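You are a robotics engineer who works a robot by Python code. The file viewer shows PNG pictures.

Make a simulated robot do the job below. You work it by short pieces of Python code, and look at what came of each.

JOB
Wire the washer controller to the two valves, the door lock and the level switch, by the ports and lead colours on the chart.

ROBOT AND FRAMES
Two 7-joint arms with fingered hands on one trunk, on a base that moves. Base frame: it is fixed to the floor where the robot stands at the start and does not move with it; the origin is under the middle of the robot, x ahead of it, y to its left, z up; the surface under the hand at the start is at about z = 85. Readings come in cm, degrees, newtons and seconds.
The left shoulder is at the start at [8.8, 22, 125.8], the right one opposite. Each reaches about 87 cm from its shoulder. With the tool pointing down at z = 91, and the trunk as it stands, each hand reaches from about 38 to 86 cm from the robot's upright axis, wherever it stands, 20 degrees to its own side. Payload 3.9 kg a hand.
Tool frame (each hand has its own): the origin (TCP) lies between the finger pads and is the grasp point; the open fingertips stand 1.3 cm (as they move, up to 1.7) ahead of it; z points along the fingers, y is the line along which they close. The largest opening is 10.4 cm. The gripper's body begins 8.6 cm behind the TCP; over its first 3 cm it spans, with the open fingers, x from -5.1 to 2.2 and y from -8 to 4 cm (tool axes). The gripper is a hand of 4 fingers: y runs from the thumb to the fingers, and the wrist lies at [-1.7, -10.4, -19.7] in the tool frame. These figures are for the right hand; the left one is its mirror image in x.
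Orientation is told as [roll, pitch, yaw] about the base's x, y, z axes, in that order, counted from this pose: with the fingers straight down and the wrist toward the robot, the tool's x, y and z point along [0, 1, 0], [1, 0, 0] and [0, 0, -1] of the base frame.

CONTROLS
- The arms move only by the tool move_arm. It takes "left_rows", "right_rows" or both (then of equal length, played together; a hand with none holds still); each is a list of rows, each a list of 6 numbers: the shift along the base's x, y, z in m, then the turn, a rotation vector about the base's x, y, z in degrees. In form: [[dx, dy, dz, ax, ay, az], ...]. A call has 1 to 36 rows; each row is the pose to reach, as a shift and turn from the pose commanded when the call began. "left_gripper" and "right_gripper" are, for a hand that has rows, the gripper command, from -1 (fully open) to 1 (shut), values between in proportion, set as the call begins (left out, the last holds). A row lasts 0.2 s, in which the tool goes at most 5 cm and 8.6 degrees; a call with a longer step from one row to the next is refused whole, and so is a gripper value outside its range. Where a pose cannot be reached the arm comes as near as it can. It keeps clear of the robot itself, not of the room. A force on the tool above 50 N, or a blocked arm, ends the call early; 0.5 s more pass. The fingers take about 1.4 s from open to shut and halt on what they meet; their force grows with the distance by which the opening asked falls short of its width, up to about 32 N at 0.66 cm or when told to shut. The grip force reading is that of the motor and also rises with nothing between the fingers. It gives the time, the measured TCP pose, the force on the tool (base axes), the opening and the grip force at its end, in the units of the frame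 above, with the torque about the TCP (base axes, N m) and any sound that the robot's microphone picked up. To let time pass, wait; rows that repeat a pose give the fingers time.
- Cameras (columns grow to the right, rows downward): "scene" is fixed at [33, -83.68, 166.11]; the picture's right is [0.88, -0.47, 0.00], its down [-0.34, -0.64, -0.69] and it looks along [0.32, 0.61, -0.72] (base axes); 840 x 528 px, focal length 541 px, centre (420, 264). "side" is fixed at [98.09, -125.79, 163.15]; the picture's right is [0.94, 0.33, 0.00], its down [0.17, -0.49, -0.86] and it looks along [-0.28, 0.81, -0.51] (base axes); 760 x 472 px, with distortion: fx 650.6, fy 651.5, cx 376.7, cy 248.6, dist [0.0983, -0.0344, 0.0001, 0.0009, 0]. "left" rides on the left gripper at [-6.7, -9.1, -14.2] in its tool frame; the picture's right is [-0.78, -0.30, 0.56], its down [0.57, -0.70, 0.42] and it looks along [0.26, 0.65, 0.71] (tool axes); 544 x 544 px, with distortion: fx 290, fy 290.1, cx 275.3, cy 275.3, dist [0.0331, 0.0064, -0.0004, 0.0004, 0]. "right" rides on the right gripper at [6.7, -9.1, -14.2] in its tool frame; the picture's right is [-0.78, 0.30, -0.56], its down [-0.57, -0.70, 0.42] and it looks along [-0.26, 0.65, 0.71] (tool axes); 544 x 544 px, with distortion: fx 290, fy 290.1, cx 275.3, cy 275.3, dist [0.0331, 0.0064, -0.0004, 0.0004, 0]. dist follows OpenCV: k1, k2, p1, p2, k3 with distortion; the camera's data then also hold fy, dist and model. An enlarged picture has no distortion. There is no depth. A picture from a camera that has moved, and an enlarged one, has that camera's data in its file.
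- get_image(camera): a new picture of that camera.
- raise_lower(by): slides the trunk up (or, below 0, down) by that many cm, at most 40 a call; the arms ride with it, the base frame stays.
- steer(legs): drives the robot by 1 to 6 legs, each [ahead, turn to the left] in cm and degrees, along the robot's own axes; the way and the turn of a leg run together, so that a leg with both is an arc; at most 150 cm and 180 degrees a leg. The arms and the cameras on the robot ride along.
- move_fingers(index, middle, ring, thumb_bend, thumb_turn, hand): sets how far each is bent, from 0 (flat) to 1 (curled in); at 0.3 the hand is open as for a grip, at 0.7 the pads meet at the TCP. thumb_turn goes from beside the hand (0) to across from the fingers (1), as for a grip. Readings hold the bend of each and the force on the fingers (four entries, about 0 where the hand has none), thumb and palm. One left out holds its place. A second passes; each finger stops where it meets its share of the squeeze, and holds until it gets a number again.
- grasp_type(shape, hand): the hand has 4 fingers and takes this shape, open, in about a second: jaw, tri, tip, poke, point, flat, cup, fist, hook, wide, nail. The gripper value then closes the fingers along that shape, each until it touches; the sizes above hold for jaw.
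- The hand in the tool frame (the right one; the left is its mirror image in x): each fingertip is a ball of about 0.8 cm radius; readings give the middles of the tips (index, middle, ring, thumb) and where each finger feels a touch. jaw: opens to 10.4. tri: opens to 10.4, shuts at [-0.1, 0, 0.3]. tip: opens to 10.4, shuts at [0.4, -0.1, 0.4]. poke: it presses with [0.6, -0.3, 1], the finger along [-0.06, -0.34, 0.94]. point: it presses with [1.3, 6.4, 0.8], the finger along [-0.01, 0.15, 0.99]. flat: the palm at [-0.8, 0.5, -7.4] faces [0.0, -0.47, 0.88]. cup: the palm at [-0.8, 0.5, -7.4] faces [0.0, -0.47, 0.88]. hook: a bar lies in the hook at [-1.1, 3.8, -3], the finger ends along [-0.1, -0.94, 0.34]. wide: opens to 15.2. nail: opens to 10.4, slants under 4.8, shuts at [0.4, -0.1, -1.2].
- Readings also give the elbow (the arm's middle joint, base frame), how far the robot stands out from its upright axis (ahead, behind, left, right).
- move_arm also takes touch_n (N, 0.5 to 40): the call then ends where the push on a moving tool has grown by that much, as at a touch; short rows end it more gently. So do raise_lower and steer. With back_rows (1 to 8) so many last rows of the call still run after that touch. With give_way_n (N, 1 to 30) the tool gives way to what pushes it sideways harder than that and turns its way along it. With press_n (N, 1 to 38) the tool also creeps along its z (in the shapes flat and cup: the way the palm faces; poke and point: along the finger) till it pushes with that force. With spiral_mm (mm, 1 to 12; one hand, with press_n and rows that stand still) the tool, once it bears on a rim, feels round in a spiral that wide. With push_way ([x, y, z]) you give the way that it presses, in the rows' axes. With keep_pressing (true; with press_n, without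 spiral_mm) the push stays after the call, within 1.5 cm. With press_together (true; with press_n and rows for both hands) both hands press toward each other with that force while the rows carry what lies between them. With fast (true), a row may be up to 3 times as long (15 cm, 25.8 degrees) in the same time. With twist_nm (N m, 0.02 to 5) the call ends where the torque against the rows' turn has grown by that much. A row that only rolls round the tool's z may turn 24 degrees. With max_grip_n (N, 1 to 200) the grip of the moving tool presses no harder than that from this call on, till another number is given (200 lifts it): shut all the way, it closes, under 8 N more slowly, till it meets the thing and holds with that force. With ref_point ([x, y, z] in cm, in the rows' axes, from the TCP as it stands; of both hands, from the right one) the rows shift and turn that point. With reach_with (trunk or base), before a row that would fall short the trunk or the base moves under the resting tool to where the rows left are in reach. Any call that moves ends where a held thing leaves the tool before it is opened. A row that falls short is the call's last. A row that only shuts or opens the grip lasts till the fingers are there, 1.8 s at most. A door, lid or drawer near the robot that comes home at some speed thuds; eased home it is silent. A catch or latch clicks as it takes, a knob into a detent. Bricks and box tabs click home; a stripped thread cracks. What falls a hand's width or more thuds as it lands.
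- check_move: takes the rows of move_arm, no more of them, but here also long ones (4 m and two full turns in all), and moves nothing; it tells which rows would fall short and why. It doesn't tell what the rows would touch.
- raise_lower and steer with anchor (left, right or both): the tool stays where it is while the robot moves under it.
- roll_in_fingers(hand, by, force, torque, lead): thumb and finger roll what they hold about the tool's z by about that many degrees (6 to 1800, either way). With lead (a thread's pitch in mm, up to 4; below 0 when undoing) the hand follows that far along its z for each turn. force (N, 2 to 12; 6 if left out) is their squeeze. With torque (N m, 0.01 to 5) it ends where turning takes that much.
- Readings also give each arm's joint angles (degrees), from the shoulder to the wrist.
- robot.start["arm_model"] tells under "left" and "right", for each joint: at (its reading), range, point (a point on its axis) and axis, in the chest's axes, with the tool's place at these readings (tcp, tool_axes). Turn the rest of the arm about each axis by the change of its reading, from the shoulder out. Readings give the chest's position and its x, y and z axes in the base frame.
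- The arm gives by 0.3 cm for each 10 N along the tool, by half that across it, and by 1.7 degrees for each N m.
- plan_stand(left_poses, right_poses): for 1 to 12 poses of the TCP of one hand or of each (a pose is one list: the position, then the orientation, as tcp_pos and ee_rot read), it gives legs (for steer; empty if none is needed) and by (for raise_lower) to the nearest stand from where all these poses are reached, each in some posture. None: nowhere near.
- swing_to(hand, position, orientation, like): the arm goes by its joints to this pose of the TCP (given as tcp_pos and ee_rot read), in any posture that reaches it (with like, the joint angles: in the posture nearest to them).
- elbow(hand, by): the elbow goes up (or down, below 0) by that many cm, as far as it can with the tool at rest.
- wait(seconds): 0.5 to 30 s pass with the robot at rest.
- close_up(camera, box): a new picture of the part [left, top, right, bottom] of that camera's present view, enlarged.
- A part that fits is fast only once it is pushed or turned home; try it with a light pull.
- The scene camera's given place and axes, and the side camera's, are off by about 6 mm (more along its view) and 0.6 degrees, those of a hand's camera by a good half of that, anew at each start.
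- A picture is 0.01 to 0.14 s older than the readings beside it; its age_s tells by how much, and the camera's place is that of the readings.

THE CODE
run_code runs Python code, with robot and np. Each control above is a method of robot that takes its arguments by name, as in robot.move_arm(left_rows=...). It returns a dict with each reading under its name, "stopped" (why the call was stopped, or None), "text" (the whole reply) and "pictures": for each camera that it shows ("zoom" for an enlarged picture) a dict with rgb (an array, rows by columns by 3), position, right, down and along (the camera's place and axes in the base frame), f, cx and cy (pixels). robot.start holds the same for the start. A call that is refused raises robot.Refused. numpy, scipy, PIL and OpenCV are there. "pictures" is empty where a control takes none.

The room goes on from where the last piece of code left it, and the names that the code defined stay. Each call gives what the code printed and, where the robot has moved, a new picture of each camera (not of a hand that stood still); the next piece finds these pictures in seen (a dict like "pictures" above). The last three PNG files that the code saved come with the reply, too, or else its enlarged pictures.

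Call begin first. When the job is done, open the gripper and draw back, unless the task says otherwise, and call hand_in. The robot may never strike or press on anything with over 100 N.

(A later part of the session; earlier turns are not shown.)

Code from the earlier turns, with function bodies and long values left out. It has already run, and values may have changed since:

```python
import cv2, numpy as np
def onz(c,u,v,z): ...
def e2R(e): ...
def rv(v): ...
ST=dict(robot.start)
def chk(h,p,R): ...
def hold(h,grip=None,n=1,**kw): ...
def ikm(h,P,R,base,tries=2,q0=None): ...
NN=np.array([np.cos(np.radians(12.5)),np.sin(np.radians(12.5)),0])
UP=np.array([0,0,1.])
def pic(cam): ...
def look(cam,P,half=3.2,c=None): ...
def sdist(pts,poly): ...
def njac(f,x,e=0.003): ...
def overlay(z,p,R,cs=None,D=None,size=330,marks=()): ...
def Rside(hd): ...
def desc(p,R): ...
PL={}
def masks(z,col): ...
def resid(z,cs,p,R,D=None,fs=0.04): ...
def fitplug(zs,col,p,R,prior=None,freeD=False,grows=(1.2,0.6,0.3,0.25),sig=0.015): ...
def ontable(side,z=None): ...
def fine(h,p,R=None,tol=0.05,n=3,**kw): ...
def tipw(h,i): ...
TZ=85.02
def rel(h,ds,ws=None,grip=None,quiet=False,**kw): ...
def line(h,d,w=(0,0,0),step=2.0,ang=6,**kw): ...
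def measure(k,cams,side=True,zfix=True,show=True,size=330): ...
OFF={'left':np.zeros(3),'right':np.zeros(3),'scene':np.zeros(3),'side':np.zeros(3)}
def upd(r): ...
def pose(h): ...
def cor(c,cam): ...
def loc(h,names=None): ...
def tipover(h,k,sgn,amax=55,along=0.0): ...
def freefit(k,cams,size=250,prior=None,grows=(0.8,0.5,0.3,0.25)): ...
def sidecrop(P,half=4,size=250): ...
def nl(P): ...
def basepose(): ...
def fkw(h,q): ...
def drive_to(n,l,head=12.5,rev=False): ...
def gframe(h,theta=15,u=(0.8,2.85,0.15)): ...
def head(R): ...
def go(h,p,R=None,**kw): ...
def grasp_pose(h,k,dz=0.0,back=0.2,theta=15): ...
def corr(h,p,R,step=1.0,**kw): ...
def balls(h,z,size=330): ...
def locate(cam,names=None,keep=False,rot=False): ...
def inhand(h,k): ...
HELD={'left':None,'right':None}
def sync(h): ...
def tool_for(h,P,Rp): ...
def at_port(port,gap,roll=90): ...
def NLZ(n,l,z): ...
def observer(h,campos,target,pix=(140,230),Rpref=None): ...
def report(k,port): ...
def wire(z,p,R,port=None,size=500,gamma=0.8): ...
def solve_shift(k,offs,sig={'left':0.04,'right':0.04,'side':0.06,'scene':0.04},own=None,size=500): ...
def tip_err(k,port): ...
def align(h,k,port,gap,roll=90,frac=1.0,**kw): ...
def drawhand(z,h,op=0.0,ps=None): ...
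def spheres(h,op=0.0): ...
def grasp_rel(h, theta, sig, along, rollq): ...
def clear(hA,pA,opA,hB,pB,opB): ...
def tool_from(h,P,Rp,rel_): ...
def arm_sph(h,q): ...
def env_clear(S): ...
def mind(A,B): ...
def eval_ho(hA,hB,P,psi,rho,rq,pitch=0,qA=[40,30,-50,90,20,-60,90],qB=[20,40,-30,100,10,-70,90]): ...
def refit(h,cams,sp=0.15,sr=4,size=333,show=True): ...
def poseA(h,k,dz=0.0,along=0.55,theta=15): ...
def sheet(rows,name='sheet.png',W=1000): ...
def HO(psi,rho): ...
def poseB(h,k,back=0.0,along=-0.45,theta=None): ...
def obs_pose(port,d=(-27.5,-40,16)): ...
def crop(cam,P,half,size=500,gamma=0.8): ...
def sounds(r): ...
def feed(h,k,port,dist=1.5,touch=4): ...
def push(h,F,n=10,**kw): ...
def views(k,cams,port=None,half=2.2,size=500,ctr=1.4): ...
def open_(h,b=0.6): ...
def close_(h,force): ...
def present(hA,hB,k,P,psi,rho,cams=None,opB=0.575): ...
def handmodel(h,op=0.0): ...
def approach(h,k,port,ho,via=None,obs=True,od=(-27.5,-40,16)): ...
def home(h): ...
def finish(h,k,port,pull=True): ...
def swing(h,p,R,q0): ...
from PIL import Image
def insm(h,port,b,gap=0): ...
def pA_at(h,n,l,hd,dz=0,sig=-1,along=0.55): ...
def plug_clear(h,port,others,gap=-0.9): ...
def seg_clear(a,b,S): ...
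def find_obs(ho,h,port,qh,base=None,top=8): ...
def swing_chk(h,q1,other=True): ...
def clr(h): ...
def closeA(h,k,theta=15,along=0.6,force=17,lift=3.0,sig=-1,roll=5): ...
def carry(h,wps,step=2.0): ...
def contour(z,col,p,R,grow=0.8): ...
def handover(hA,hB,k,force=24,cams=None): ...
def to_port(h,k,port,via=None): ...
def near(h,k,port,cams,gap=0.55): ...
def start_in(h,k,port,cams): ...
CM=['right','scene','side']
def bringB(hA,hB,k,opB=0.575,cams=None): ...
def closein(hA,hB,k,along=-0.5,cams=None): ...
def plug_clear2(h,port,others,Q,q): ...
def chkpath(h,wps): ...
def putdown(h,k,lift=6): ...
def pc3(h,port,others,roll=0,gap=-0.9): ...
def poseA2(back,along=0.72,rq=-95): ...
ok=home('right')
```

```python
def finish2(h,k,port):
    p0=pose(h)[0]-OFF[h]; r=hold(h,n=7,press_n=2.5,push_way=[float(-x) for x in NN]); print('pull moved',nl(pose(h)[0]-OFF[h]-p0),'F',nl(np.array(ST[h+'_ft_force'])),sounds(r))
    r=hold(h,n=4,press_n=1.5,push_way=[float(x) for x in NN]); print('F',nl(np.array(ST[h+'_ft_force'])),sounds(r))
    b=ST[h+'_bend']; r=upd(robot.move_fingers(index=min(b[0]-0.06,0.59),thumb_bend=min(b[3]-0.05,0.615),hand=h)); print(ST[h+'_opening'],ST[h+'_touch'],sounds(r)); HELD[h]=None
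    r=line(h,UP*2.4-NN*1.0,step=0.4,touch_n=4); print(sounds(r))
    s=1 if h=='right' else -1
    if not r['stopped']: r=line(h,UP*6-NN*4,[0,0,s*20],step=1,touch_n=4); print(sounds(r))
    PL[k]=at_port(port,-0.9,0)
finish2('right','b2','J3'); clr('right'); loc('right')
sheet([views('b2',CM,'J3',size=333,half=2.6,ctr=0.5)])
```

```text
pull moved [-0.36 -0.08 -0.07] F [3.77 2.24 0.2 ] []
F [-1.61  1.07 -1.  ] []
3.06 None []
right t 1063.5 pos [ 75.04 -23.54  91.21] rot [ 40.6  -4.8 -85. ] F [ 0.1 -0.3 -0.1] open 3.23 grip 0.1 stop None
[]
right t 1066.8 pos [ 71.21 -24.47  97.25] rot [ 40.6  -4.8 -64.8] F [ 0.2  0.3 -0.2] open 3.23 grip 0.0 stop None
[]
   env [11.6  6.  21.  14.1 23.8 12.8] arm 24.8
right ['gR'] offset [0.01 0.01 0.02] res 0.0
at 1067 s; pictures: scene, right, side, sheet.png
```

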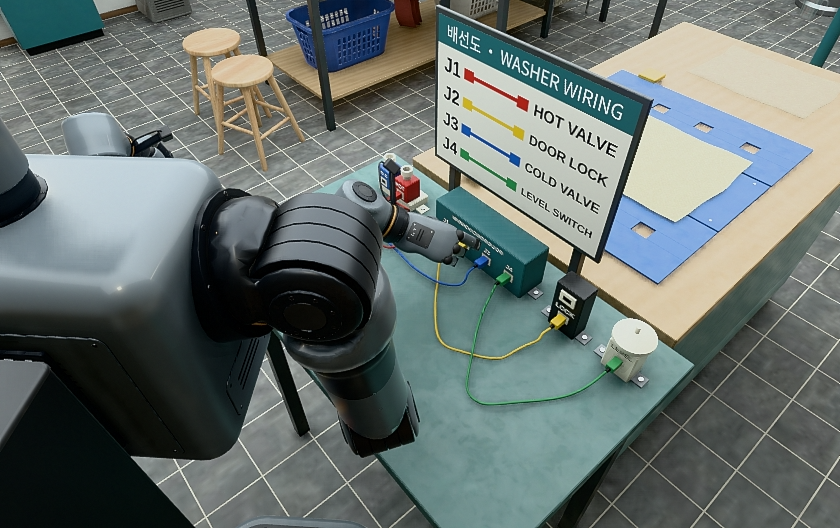

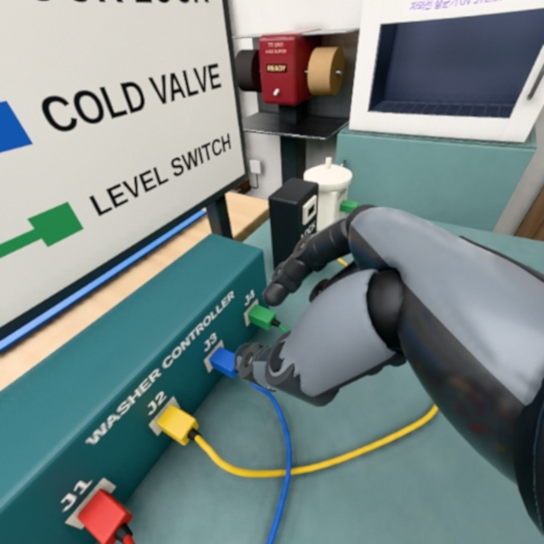

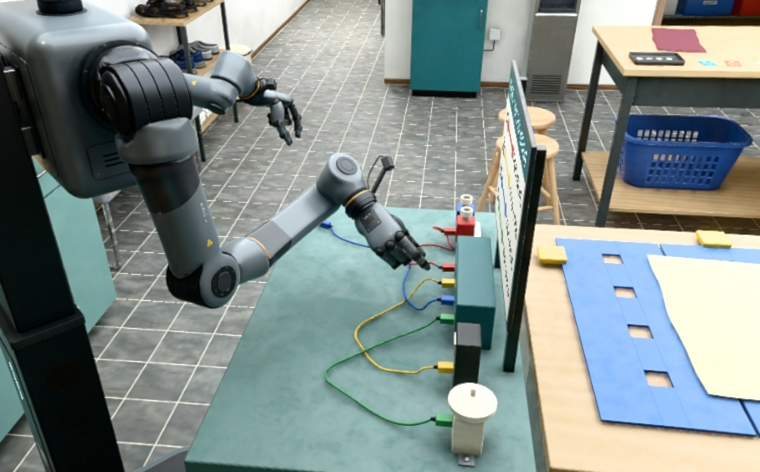

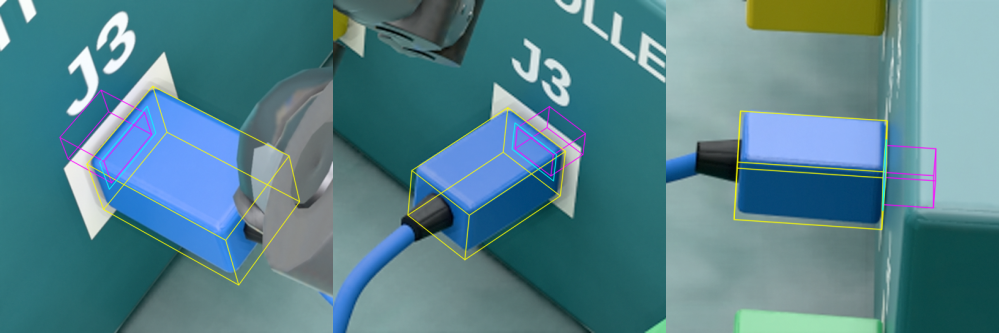

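```python
p,R=NLZ(62,-36,110),e2R([12,-8,0]); t=chk('right',p,R); print(t[:t.find('\n')][:200])
line('right',NLZ(-2,0,6),[0,0,15],step=2,touch_n=5)
go('right',p,R,step=3); clr('right')
c=cor(pic('side'),'side'); P=onz(c,327,225,TZ+0.8); print(nl(P))
r=upd(robot.steer(legs=[[0,-40]])); print(r['stopped'],basepose()); clr('left'); clr('right')
loc('left')
z=robot.close_up(camera='scene',box=[200,130,620,394])['pictures']['zoom']; Image.fromarray(z['rgb']).save('a.png')
```

```text
every row is in reach
right t 1069.7 pos [ 69.3  -25.01 103.19] rot [ 40.3  -4.8 -49.8] F [ 0.5  0.3 -0.3] open 3.23 grip 0.0 stop None
right t 1071.8 pos [ 68.45 -21.6  110.07] rot [12.2 -7.9  0. ] F [0.4 1.  0.6] open 3.23 grip 0.1 stop None
   q [2.3, 27.6, -16.3, 131.7, -15.7, -105.2, 77.9]
   env [16.9 16.5 24.4 22.  27.7 12.8] arm 27.1
[40.57 -7.55 85.82]
None [ 16.38 -47.11  18.48 133.8 ]
   env [18.2 14.  15.5 32.1 41.9 16.6] arm 27.1
   env [19.7 30.9 56.6 21.  16.6 21.3] arm 27.1
left ['yL', 'bL', 'bR', 'gL', 'gR'] offset [ 0.09 -0.17 -0.11] res 0.03
at 1074 s; pictures: scene, right, left, side, a.png
```

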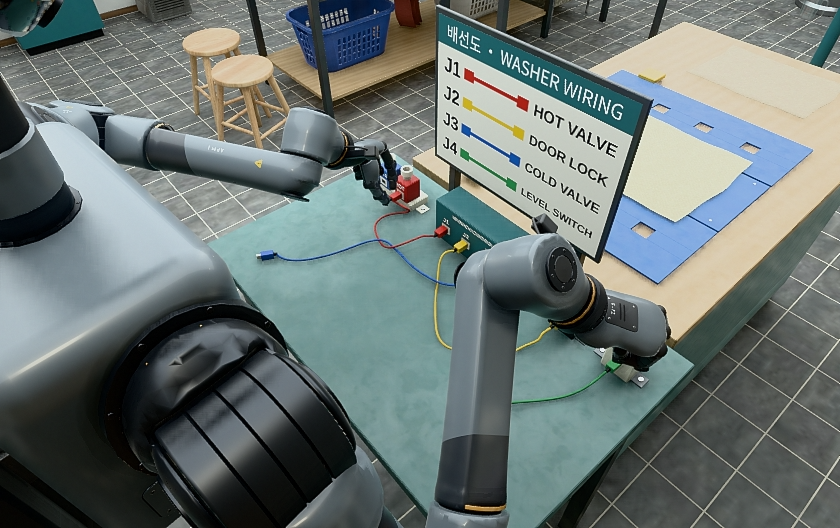

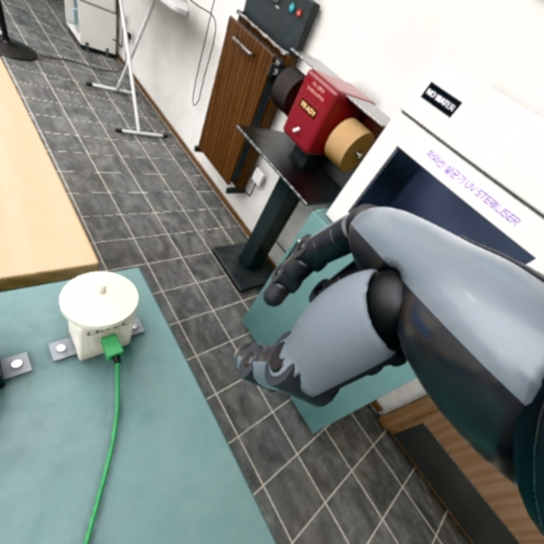

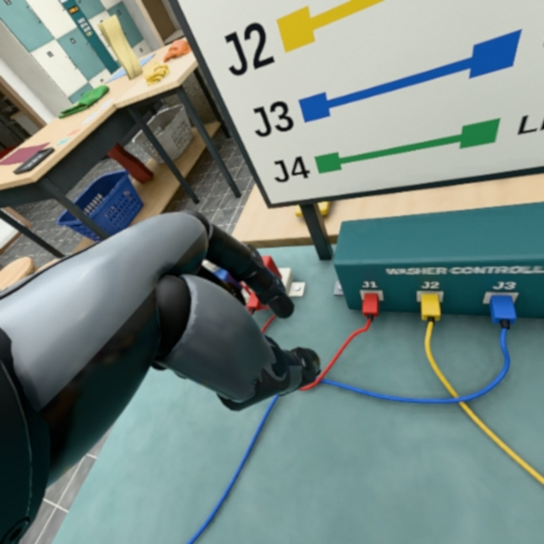

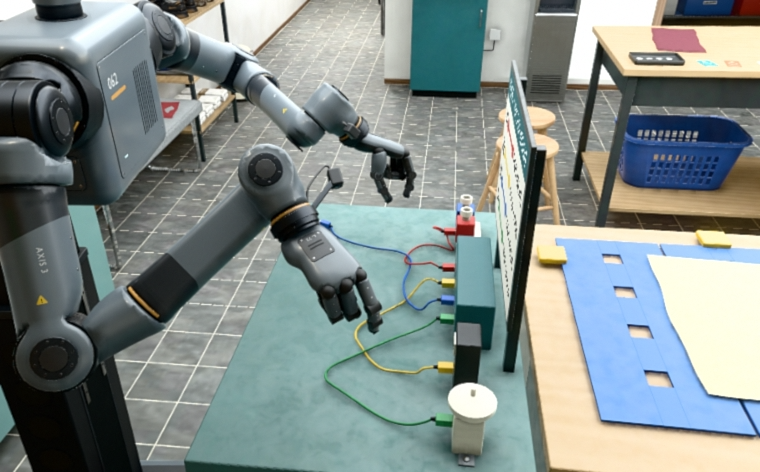

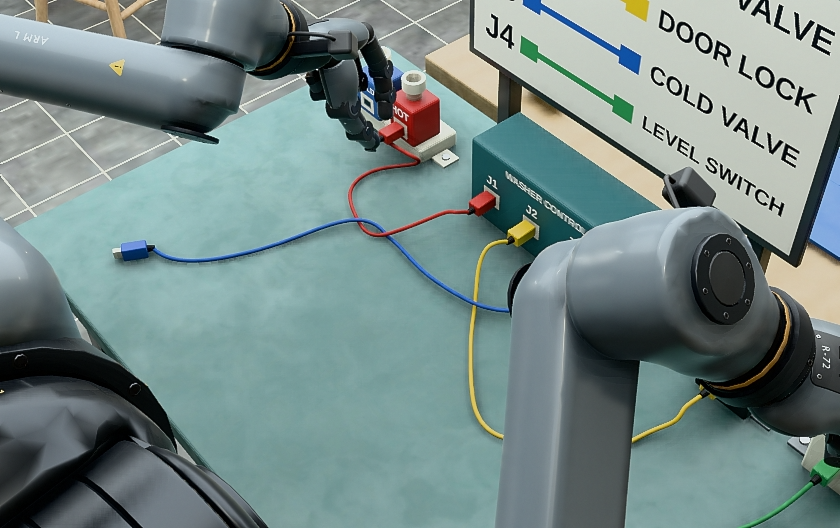

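```python
zc=cor(z,'scene'); P=onz(zc,134,251,TZ+0.8); Pn=onz(zc,113,255,TZ+0.8); PL['b1']=(P,Rside(np.degrees(np.arctan2(*(Pn-P)[1::-1]))))
NONOSE=set(); measure('b1',['scene'],show=False)
b=basepose()
for (n,l) in((52,-3),(54,-4)):
    for hd in(0,-15,-30):
        m,q=ikm('left',*pA_at('left',n,l,hd,0),b,q0=[50,45,-70,55,120,-90,-120]); out=[]
        for dh in(22,28):
            bb=b.copy(); bb[2]+=dh; m2,q2=ikm('right',*pA_at('right',n,l,hd),bb,q0=[56,9,-82,53,45,-24,60]); out.append((round(m2),int(q2[3])))
        print(n,l,hd,round(m),q.round(0),out)
open_('left',0.61)
p,R=poseA('left','b1',9,0.2); t=chk('left',p,R); print(t[:t.find('\n')][:200])
if t.startswith('every'):
    go('left',p,R,step=2.5); clr('left'); loc('left'); measure('b1',['left','scene'])
```

```text
b1 ['scene'] pos [40.38  2.36 85.82] head 164.6 pitch -0.0 roll 90.0 n,l 39.93 -6.44 [-0. -0. -0.]
52 -3 0 -2 [  51.   36.  -41.   21.   91.  -99. -118.] [(-2, 21), (0, 22)]
52 -3 -15 -3 [  53.   34.  -50.   21.   91. -102. -128.] [(14, 23), (32, 47)]
52 -3 -30 -2 [  55.   32.  -60.   21.   91. -103. -139.] [(22, 39), (34, 52)]
54 -4 0 -3 [  52.   35.  -41.   21.   91.  -98. -117.] [(-2, 20), (-1, 21)]
54 -4 -15 -3 [  54.   33.  -50.   21.   91. -101. -127.] [(0, 22), (34, 46)]
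54 -4 -30 -3 [  56.   31.  -60.   21.   91. -102. -137.] [(23, 39), (36, 51)]
every row is in reach
left t 1077.8 pos [39.37  2.72 94.94] rot [-15.3  -3.3  75.3] F [-0.1  0.   0.7] open 2.61 grip 0.0 stop None
   q [-28.4, 94.4, -31.1, 132.8, -5.3, -59.7, 145.8]
   env [ 8.9 35.5 29.5 52.  59.9 39.7] arm 32.6
left ['COLD'] offset [ 0.17 -0.11  0.13] res 0.0
b1 ['left', 'scene'] pos [40.36  2.28 85.82] head 164.8 pitch -0.0 roll 90.2 n,l 39.9 -6.51 [-0.02 -0.04 -0.04  0.01  0.03  0.03]
at 1078 s; pictures: scene, left, side, sheet.png
```

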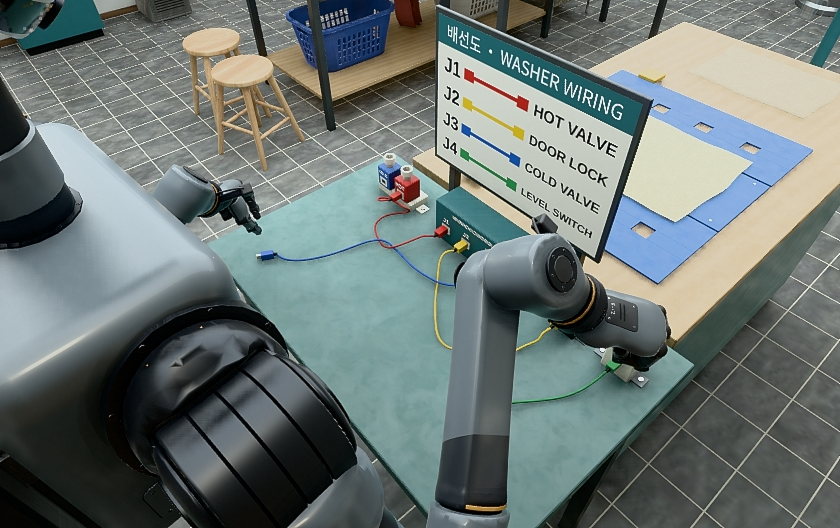

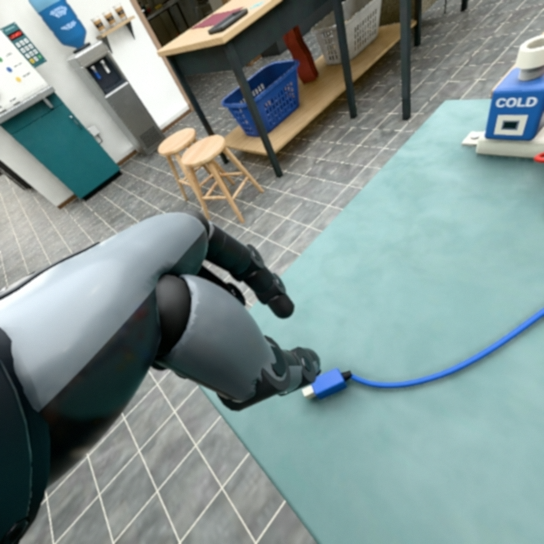

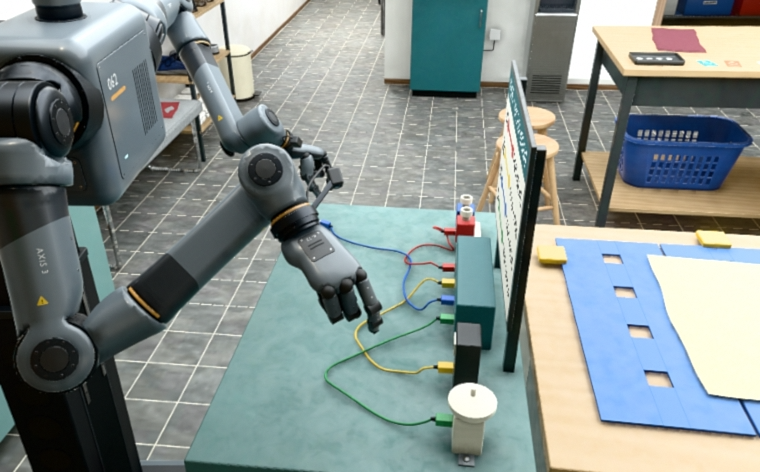

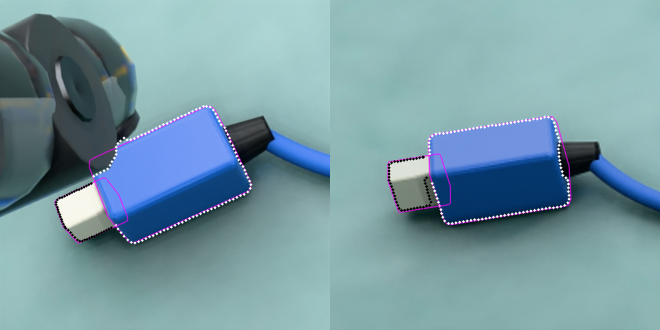

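```python
for dz in(0,-4,-7):
    bb=b.copy(); bb[3]+=dz
    for (n,l) in((48,-4),(51,-4),(53,-5)):
        out=[]
        for hd in(10,-10,-30):
            m,q=ikm('left',*pA_at('left',n,l,hd,0),bb,q0=[50,45,-70,55,120,-90,-120]); out.append((hd,round(m),int(q[3]),int(q[5]),int(q[6])))
        print(dz,n,l,out)
    m,q=ikm('left',*poseA('left','b1',0,0.2),bb,q0=ST['left_joint angles']); print('  pick',round(m),q.round(0))
```

```text
0 48 -4 [(10, 25, 36, -89, -108), (-10, 18, 29, -97, -123), (-30, 20, 35, -95, -135)]
0 51 -4 [(10, -1, 20, -97, -111), (-10, -2, 20, -101, -124), (-30, -1, 21, -103, -138)]
0 53 -5 [(10, -2, 20, -96, -110), (-10, -2, 20, -100, -123), (-30, -2, 20, -102, -136)]
  pick 28 [-29.  61. -29. 116. -17. -57. 125.]
-4 48 -4 [(10, 27, 50, -87, -102), (-10, 23, 46, -92, -118), (-30, 22, 50, -92, -130)]
-4 51 -4 [(10, 20, 31, -94, -106), (-10, 0, 22, -105, -122), (-30, 12, 27, -102, -135)]
-4 53 -5 [(10, 0, 21, -100, -108), (-10, -1, 20, -104, -121), (-30, -1, 21, -107, -135)]
  pick 20 [-31.  70. -27. 124. -12. -60. 128.]
-7 48 -4 [(10, 27, 57, -87, -99), (-10, 23, 54, -92, -115), (-30, 22, 57, -92, -128)]
-7 51 -4 [(10, 23, 43, -91, -102), (-10, 17, 35, -98, -119), (-30, 17, 40, -98, -133)]
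-7 53 -5 [(10, 20, 33, -95, -103), (-10, 8, 22, -107, -120), (-30, 9, 25, -105, -134)]
  pick 16 [-37.  60. -16. 128. -10. -62. 114.]
at 1078 s; pictures: none, as the robot has not moved
```

```python
line('left',UP*3,step=1.5); line('right',UP*3,step=1.5)
r=upd(robot.raise_lower(by=-4)); print(r['stopped'],basepose()); clr('left'); clr('right')
loc('left'); measure('b1',['left'],show=False)
go('left',*poseA('left','b1',3,0.2),step=1.5,touch_n=4); clr('left')
ok=closeA('left','b1',along=0.2,force=15); print(ok)
if ok:
    k_,q_,Q_=HELD['left']; HELD['left']=(k_,q_,Q_@rv([8,0,0]))
    loc('left'); refit('left',['left','scene'],sp=0.3,sr=8)
    print('tips in plug frame',[PL['b1'][1].T@(tipw('left',i)-PL['b1'][0]) for i in(0,3)])
```

```text
left t 1078.7 pos [39.5   2.66 98.09] rot [-15.1  -3.2  75.1] F [-0.4 -0.1  0.5] open 2.61 grip 0.1 stop None
right t 1079.6 pos [ 72.63 -61.22 113.21] rot [ 12.3  -8.1 -40.3] F [ 0.5 -0.4  0.6] open 3.23 grip 0.1 stop None
None [ 16.34 -47.22  18.51 129.77]
   env [ 8.  35.5 29.4 51.8 59.8 39.6] arm 32.5
   env [15.5 30.6 56.3 20.5 15.9 21.4] arm 32.5
left ['COLD'] offset [ 0.08 -0.06  0.07] res 0.0
b1 ['left'] pos [40.34  2.28 85.82] head 164.9 pitch -0.0 roll 90.1 n,l 39.87 -6.51 [-0. -0. -0.]
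left t 1083.1 pos [39.37  2.77 89.01] rot [-15.   -3.2  76.2] F [ 0.2 -0.1  0.2] open 2.61 grip 0.1 stop None
   q [-25.4, 88.1, -34.5, 129.6, -7.2, -60.9, 142.9]
   env [ 3.  34.5 29.4 50.7 58.7 39.6] arm 32.6
left t 1084.5 pos [39.34  2.81 86.68] rot [-15.    1.7  75.7] F [-0.6 -0.5  0.3] open 2.61 grip 0.1 stop None
touch stopped in row 10 [[-0.39, 2.12, 1.21], None, None, None] z -0.45203680547245995
pre [-0.73, 1.5, 0.26] [-0.86, -1.93, 0.26] 1.88 [0.1, 0.0, 0.0, 0.0, 0.1, 0.1]
left closed [10.7, 0.1, 0.0, 0.1, 11.0, 0.0] [-0.8, 1.69, 0.37] [-0.65, -0.71, 0.03] [0.63, 1.0, 1.0, 0.67, 0.97] 0.92
left t 1092.0 pos [39.33  2.82 89.15] rot [-15.    1.6  75.8] F [ 0.1  1.2 -0.7] open 0.92 grip 11.0 stop None
[10.8, 0.0, 0.0, 0.1, 10.8, 0.0]
True
left no landmarks
b1 pos [40.49  3.37 88.79] head 158.0 pitch -6.0 roll 107.4 [-0.01  0.01  0.    0.   -0.01 -0.01]
in hand [-0.86  0.83  0.58]
tips in plug frame [array([0.25, 0.39, 0.76]), array([ 0.2 ,  0.01, -1.64])]
at 1092 s; pictures: scene, right, left, side, sheet.png
```

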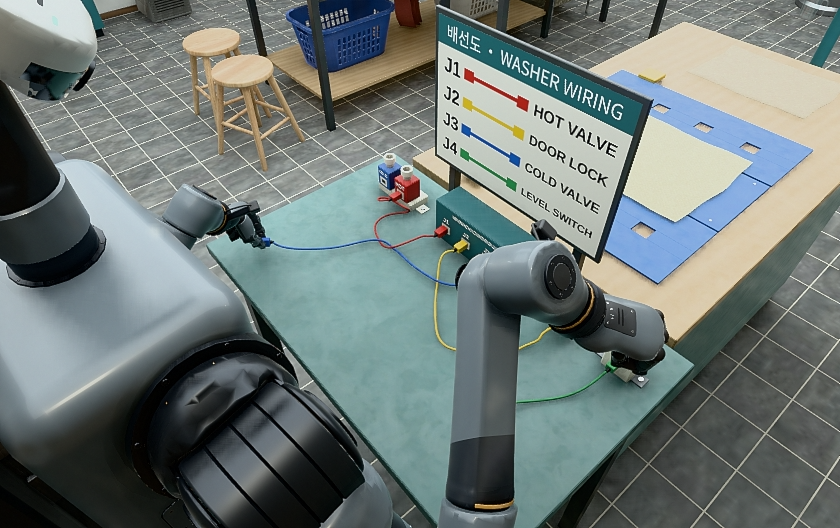

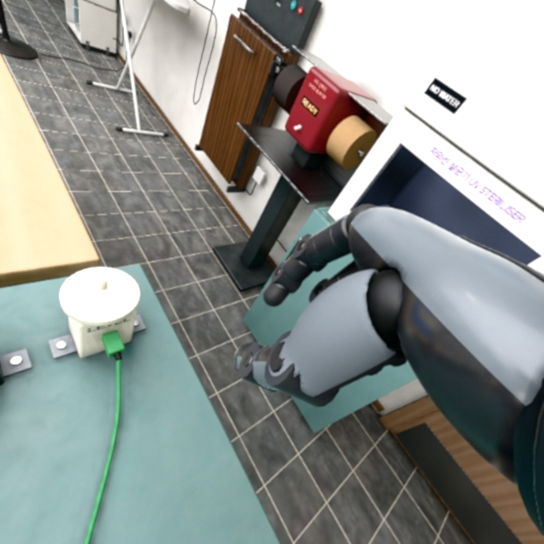

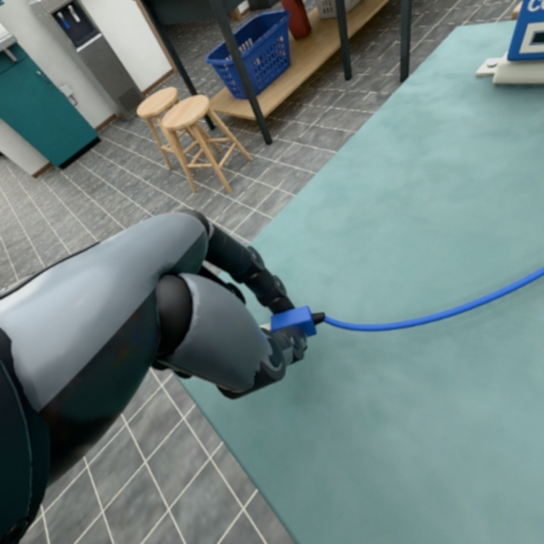

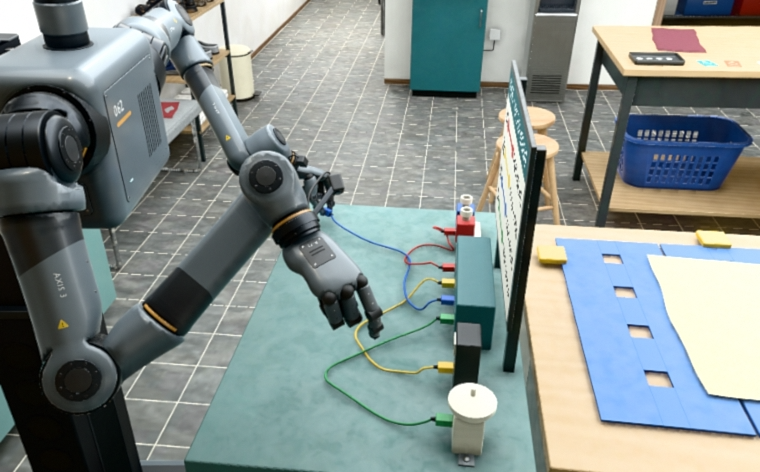

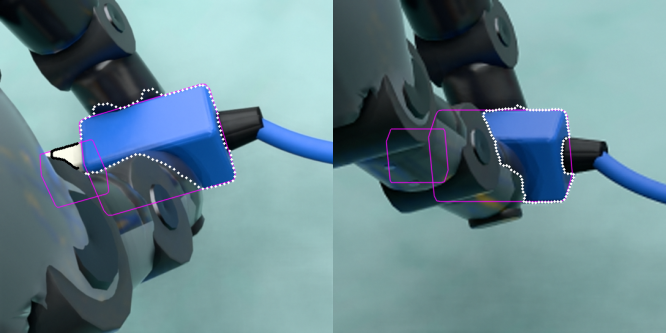

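```python
if carry('left',[(44,-5,90,105,105),(47,-5,90,45,102),(48,-4.5,88.5,-18,97)]):
    print(chk('left',pose('left')[0]-UP*3,pose('left')[1])[:80])
    putdown('left','b1',lift=7); loc('left'); measure('b1',['left','scene'])
```

```text
left t 1095.0 pos [42.92  5.28 90.3 ] rot [-21.2   0.3  22.3] F [-0.2  0.7  0.1] open 0.91 grip 11.1 stop None
   q [-31.1, 89.2, -17.1, 101.7, -28.3, 11.1, 129.6]
   env [ 4.5 31.2 23.6 56.6 66.2 34.1] arm 32.5
left t 1097.9 pos [47.01  6.53 90.15] rot [-21.6  -3.  -37.5] F [-0.6  0.5  0.3] open 0.93 grip 10.6 stop None
   q [18.7, 70.3, -41.9, 58.2, -47.4, 74.0, 96.6]
   env [ 4.3 27.1 16.3 52.9 62.8 28.5] arm 32.6
left hand would fall short: row 4 (row 4: joint 4 at its end (1 is at the shoulder); short by 0.7 cm and 15.0 degrees; the last pose is in reach with the trunk moved by -5.0 cm; with reach_with the robot looks for a place from which the rows are in reach)
at 1098 s; pictures: scene, left, side
```

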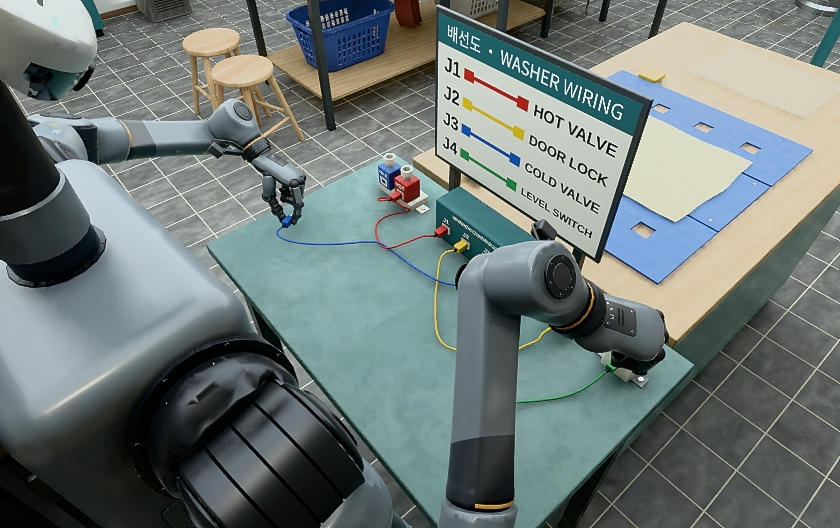

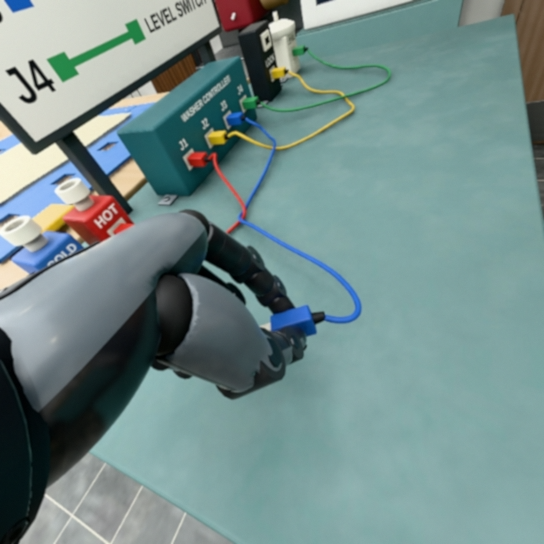

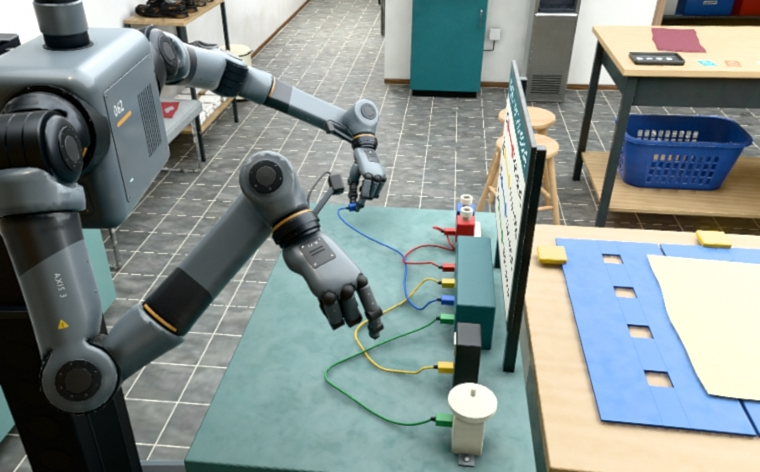

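```python
done=False
for (n,l,hd,rho) in((46,-5,-15,101),(45,-6,-15,101),(44,-6,-15,101),(43,-7,-15,102)):
    t=chkpath('left',[tool_for('left',NLZ(n,l,89),HO(15,rho)),tool_for('left',NLZ(n,l,88.5),HO(hd,rho)),tool_for('left',NLZ(n+0.7,l,85.3),HO(hd,rho))]); print(n,l,t[:120])
    if t.startswith('every'):
        if carry('left',[(n,l,89,15,rho),(n,l,88.5,hd,rho)]):
            putdown('left','b1',lift=7); loc('left'); measure('b1',['left','scene'])
        break
```

```text
46 -5 every row is in reach
left t 1099.9 pos [46.42  6.19 89.16] rot [-21.6  -3.8 -67.4] F [0.2 0.7 0. ] open 0.93 grip 10.7 stop None
   q [35.2, 60.3, -53.2, 39.7, -58.5, 95.2, 74.2]
   env [ 3.2 24.9 16.3 52.3 62.4 27. ] arm 32.5
left t 1101.8 pos [47.19  5.79 88.58] rot [-22.   -4.4 -97.4] F [ 0.5  0.3 -0.1] open 0.92 grip 10.4 stop None
   q [48.1, 50.2, -65.0, 26.5, -71.4, 107.4, 50.6]
   env [ 2.8 22.7 11.3 49.2 59.3 23.7] arm 32.4
left t 1103.1 pos [47.1   5.86 86.74] rot [-22.   -4.5 -97.2] F [-0.7  0.7  0. ] open 0.92 grip 10.5 stop None
left t 1105.8 pos [47.09  5.79 86.09] rot [-22.   -4.5 -97.2] F [ 0.1 -0.8  0.6] open 0.92 grip 11.2 stop stopped in row 11 (left hand): the force on the tool changed by as much as was asked; the commanded pose now lies on the row's line, as far along as the tool got
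[[-0.88, 1.27, 0.25], None, None, [-0.86, -0.02, 0.1]] 85.94327046509959
2.41 [None, None, None, [-0.21, -2.08, 1.27]] []
left t 1109.4 pos [47.15  5.65 92.99] rot [-22.   -4.3 -97.2] F [-0.1  0.6 -0.3] open 2.77 grip 0.0 stop None
left no landmarks
b1 ['left', 'scene'] pos [46.22  5.51 85.83] head 8.6 pitch 0.1 roll 90.0 n,l 46.31 -4.62 [-0.01 -0.03  0.03  0.01  0.04  0.03]
at 1109 s; pictures: scene, left, side, sheet.png
```

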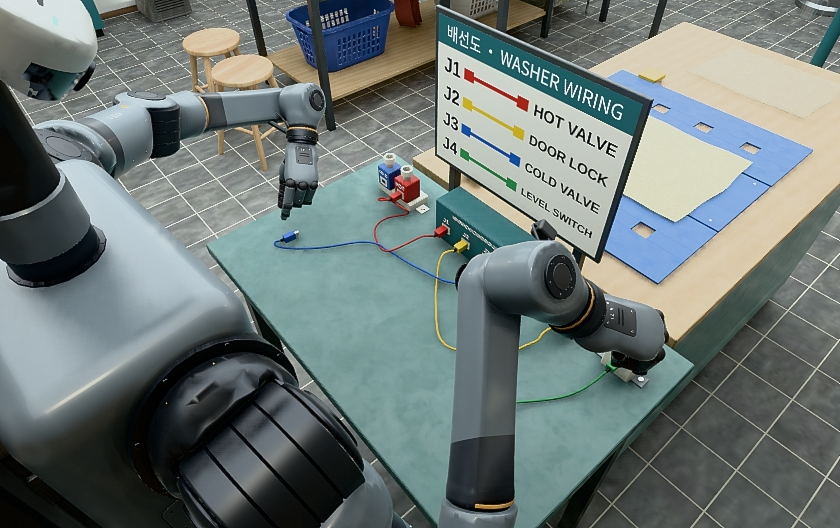

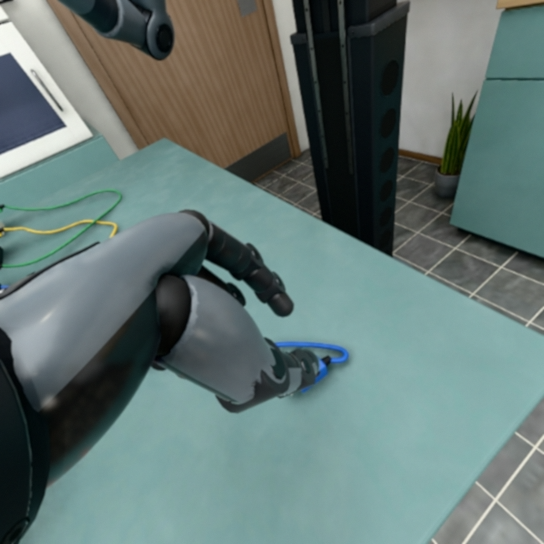

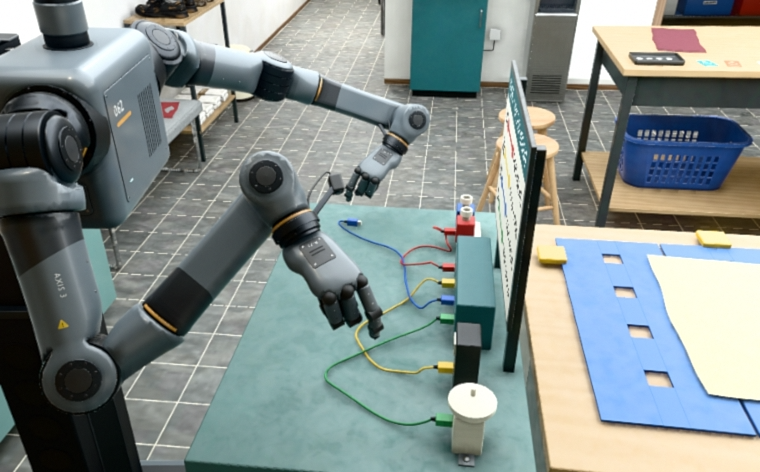

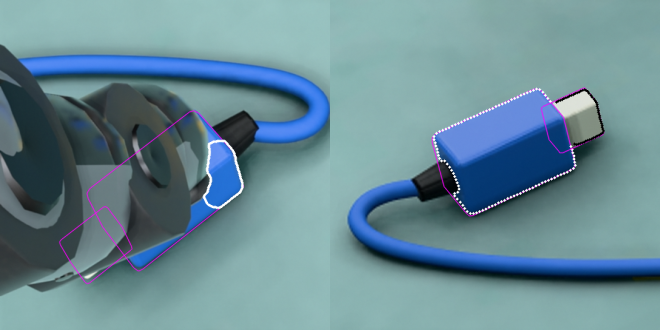

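```python
z=look('scene',PL['b1'][0],5); body,_=masks(z,'b'); vv,uu=np.nonzero(cv2.erode(body,np.ones((9,9),np.uint8)))
p,R=PL['b1']; Rh=rv([0,0,head(R)])
pts=np.array([Rh.T@(onz(z,u,v,TZ+0.2)-p) for u,v in zip(uu[::40],vv[::40])])
for x in(-4,-3,-2,-1,0,1,2,3):
    s=pts[(abs(pts[:,0]-x)<0.3)&(pts[:,1]<-1.2)]
    if len(s): print(x,s[:,1].mean().round(2),len(s))
b=basepose()
for dh in(22,28,34):
    bb=b.copy(); bb[2]+=dh; m2,q2=ikm('right',*poseA('right','b1'),bb,q0=[60,5,-82,50,85,-26,0]); m,q=insm('left','COLD',bb,-0.9); print(dh,round(m2),q2.round(0),'COLD',round(m),q.round(0))
Image.fromarray(z['rgb']).save('a.png')
```

```text
-3 -1.21 1
-2 -1.81 14
-1 -2.82 15
0 -3.7 14
1 -4.28 12
2 -5.05 12
3 -5.73 11
22 26 [ 69.   3. -84.  48.  98. -29.  -8.] COLD 31 [ 45.   8. -51.  44. -14. -59. 141.]
28 38 [ 63.  15. -80.  61.  82. -29.   5.] COLD 23 [ 58.   3. -76.  33.   5. -54. 149.]
34 46 [ 53.  23. -69.  70.  68. -34.  10.] COLD 0 [  73.  -11. -140.   20.   65.  -40.  160.]
at 1109 s; pictures: a.png
```

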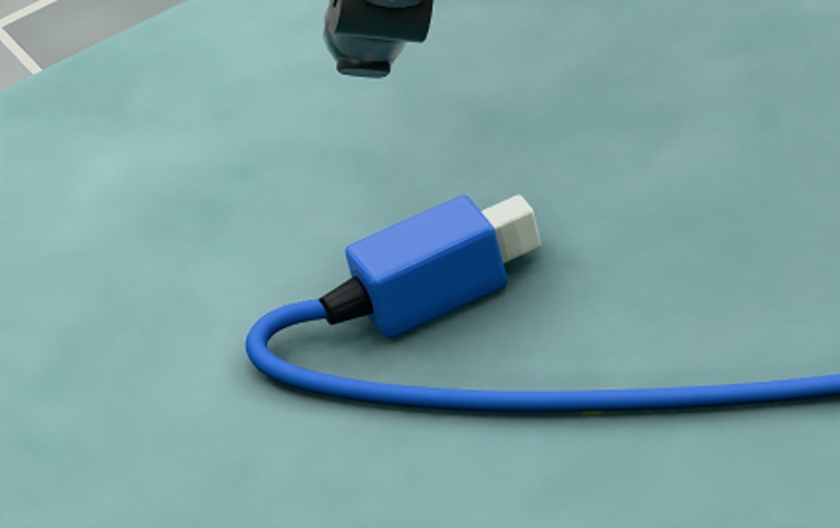

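```python
go('left',pose('left')[0]+NLZ(0,0,15),None,step=2.5); clr('left')
p1,R1=NLZ(50,-6,110),e2R([-25,25,40]); m,q1=ikm('left',p1,R1,basepose(),q0=[10,50,-20,120,40,-90,60]); print(round(m),q1.round(0))
e,a=swing_chk('left',q1)
if e>6 and a>3:
    swing('left',p1,R1,q1); clr('left')
    r=upd(robot.steer(legs=[[0,25]])); print(r['stopped'],basepose()); clr('left'); clr('right')
    open_('right',0.61)
    wp=[pA_at('right',54,-36,-80,22),pA_at('right',48,-18,-40,16),poseA('right','b1',9,0.7)]
    print(chkpath('right',wp))
```

```text
left t 1111.1 pos [ 47.27   5.86 107.95] rot [-22.   -4.3 -97.2] F [0.2 0.2 0.3] open 2.77 grip 0.1 stop None
   q [59.5, 73.0, -70.1, 55.0, -56.9, 115.6, 67.3]
   env [22.  28.9 23.2 51.9 61.6 23.6] arm 32.4
29 [-13.  92.  12. 115.  97. -65.  55.]
swing clear env 12.2 arm 32.4
swing 29 None [-14.6, 94.2, 12.7, 115.2, 98.9, -62.9, 54.9]
   env [23.5 29.6 22.  53.7 63.5 27.4] arm 32.6
None [ 16.39 -47.14  43.61 129.73]
   env [23.9 55.1 45.1 77.  81.3 55.8] arm 32.6
   env [13.3 14.9 35.9 13.2 18.7 11.3] arm 32.6
every row is in reach
at 1118 s; pictures: scene, right, left, side
```

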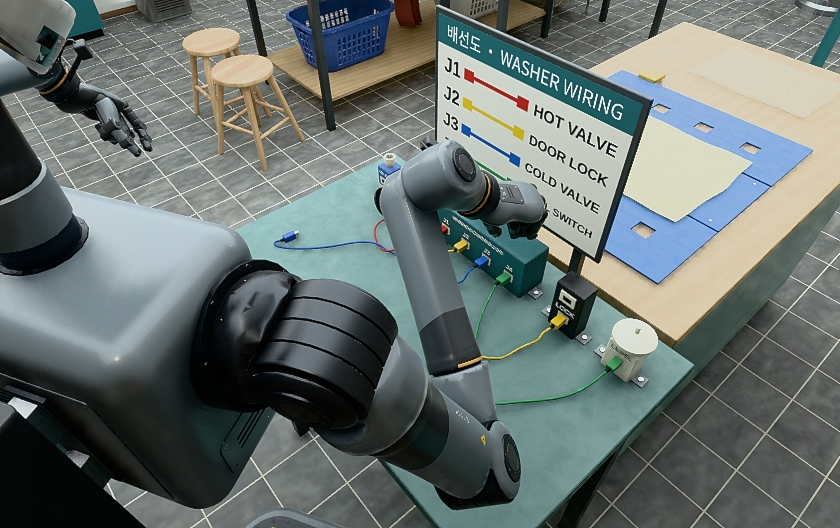

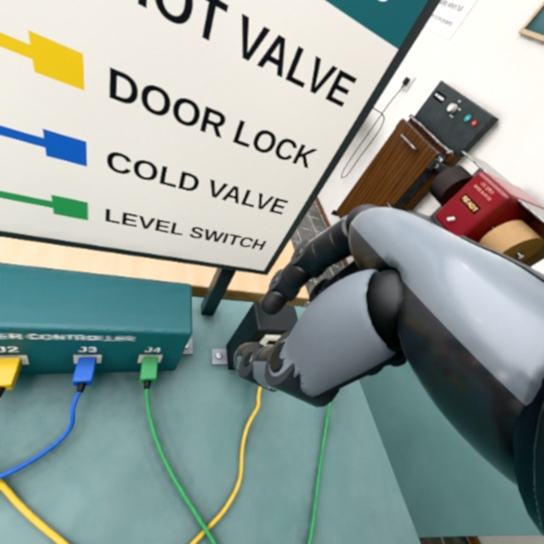

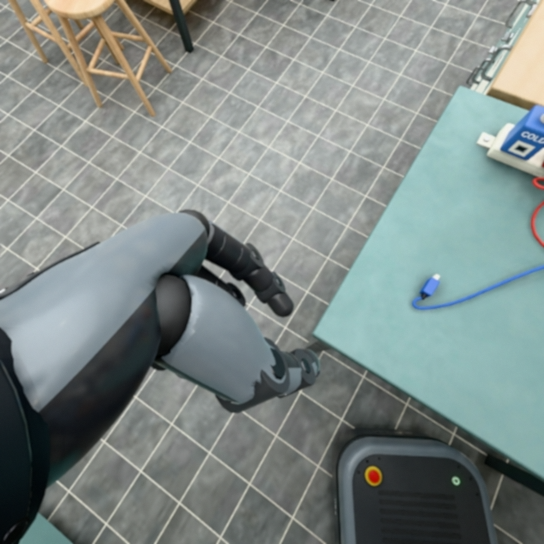

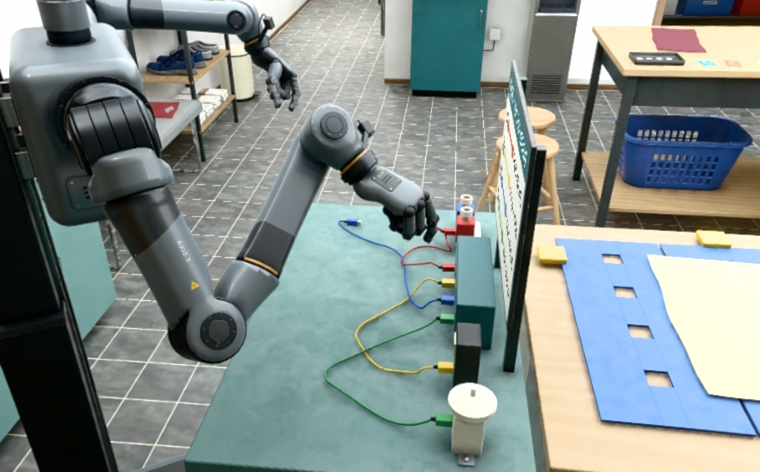

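```python
for w in wp:
    r=go('right',*w,step=2.5,**(dict(touch_n=5) if w is wp[-1] else {})); clr('right')
    if r['stopped'] or env_clear(np.vstack(arm_sph('right',ST['right_joint angles']))).min()<4: break
else:
    loc('right'); loc('left'); measure('b1',['right','left','scene'])
    print(chk('right',*poseA('right','b1',0,0.7))[:80])
```

```text
right t 1120.3 pos [ 60.96 -24.75 108.11] rot [14.8 -3.1  9.4] F [-0.8 -0.4  0.4] open 2.52 grip 0.0 stop None
   q [10.6, 20.8, -32.6, 136.6, -11.7, -108.0, 72.6]
   env [12.  19.9 27.6 23.2 30.3 20.4] arm 32.6
right t 1122.6 pos [ 51.8   -8.03 102.13] rot [14.9 -3.1 49.1] F [-0.9  0.5  0.3] open 2.52 grip 0.0 stop None
   q [23.6, 16.2, -44.0, 115.4, 6.3, -82.0, 56.8]
   env [13.8 20.  19.5 28.1 27.6 23.8] arm 29.8
right t 1129.5 pos [47.88  5.96 95.22] rot [15.2 -2.9 97.6] F [-0.2 -0.6  0.4] open 2.52 grip 0.1 stop None
   q [52.9, 8.2, -49.9, 68.4, 59.3, -54.5, 2.5]
   env [ 9.3 21.9 17.  26.7 29.7 20.7] arm 22.2
right no landmarks
left ['COLD'] offset [0.02 0.17 0.01] res 0.0
b1 ['right', 'left', 'scene'] pos [46.24  5.56 85.82] head 7.9 pitch 0.0 roll 90.0 n,l 46.34 -4.58 [-0.01 -0.05 -0.05  0.01  0.03  0.01 -0.01  0.02  0.01]
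every row is in reach
right fingertips at the last pose, as now bent (base frame
at 1130 s; pictures: scene, right, side, sheet.png
```

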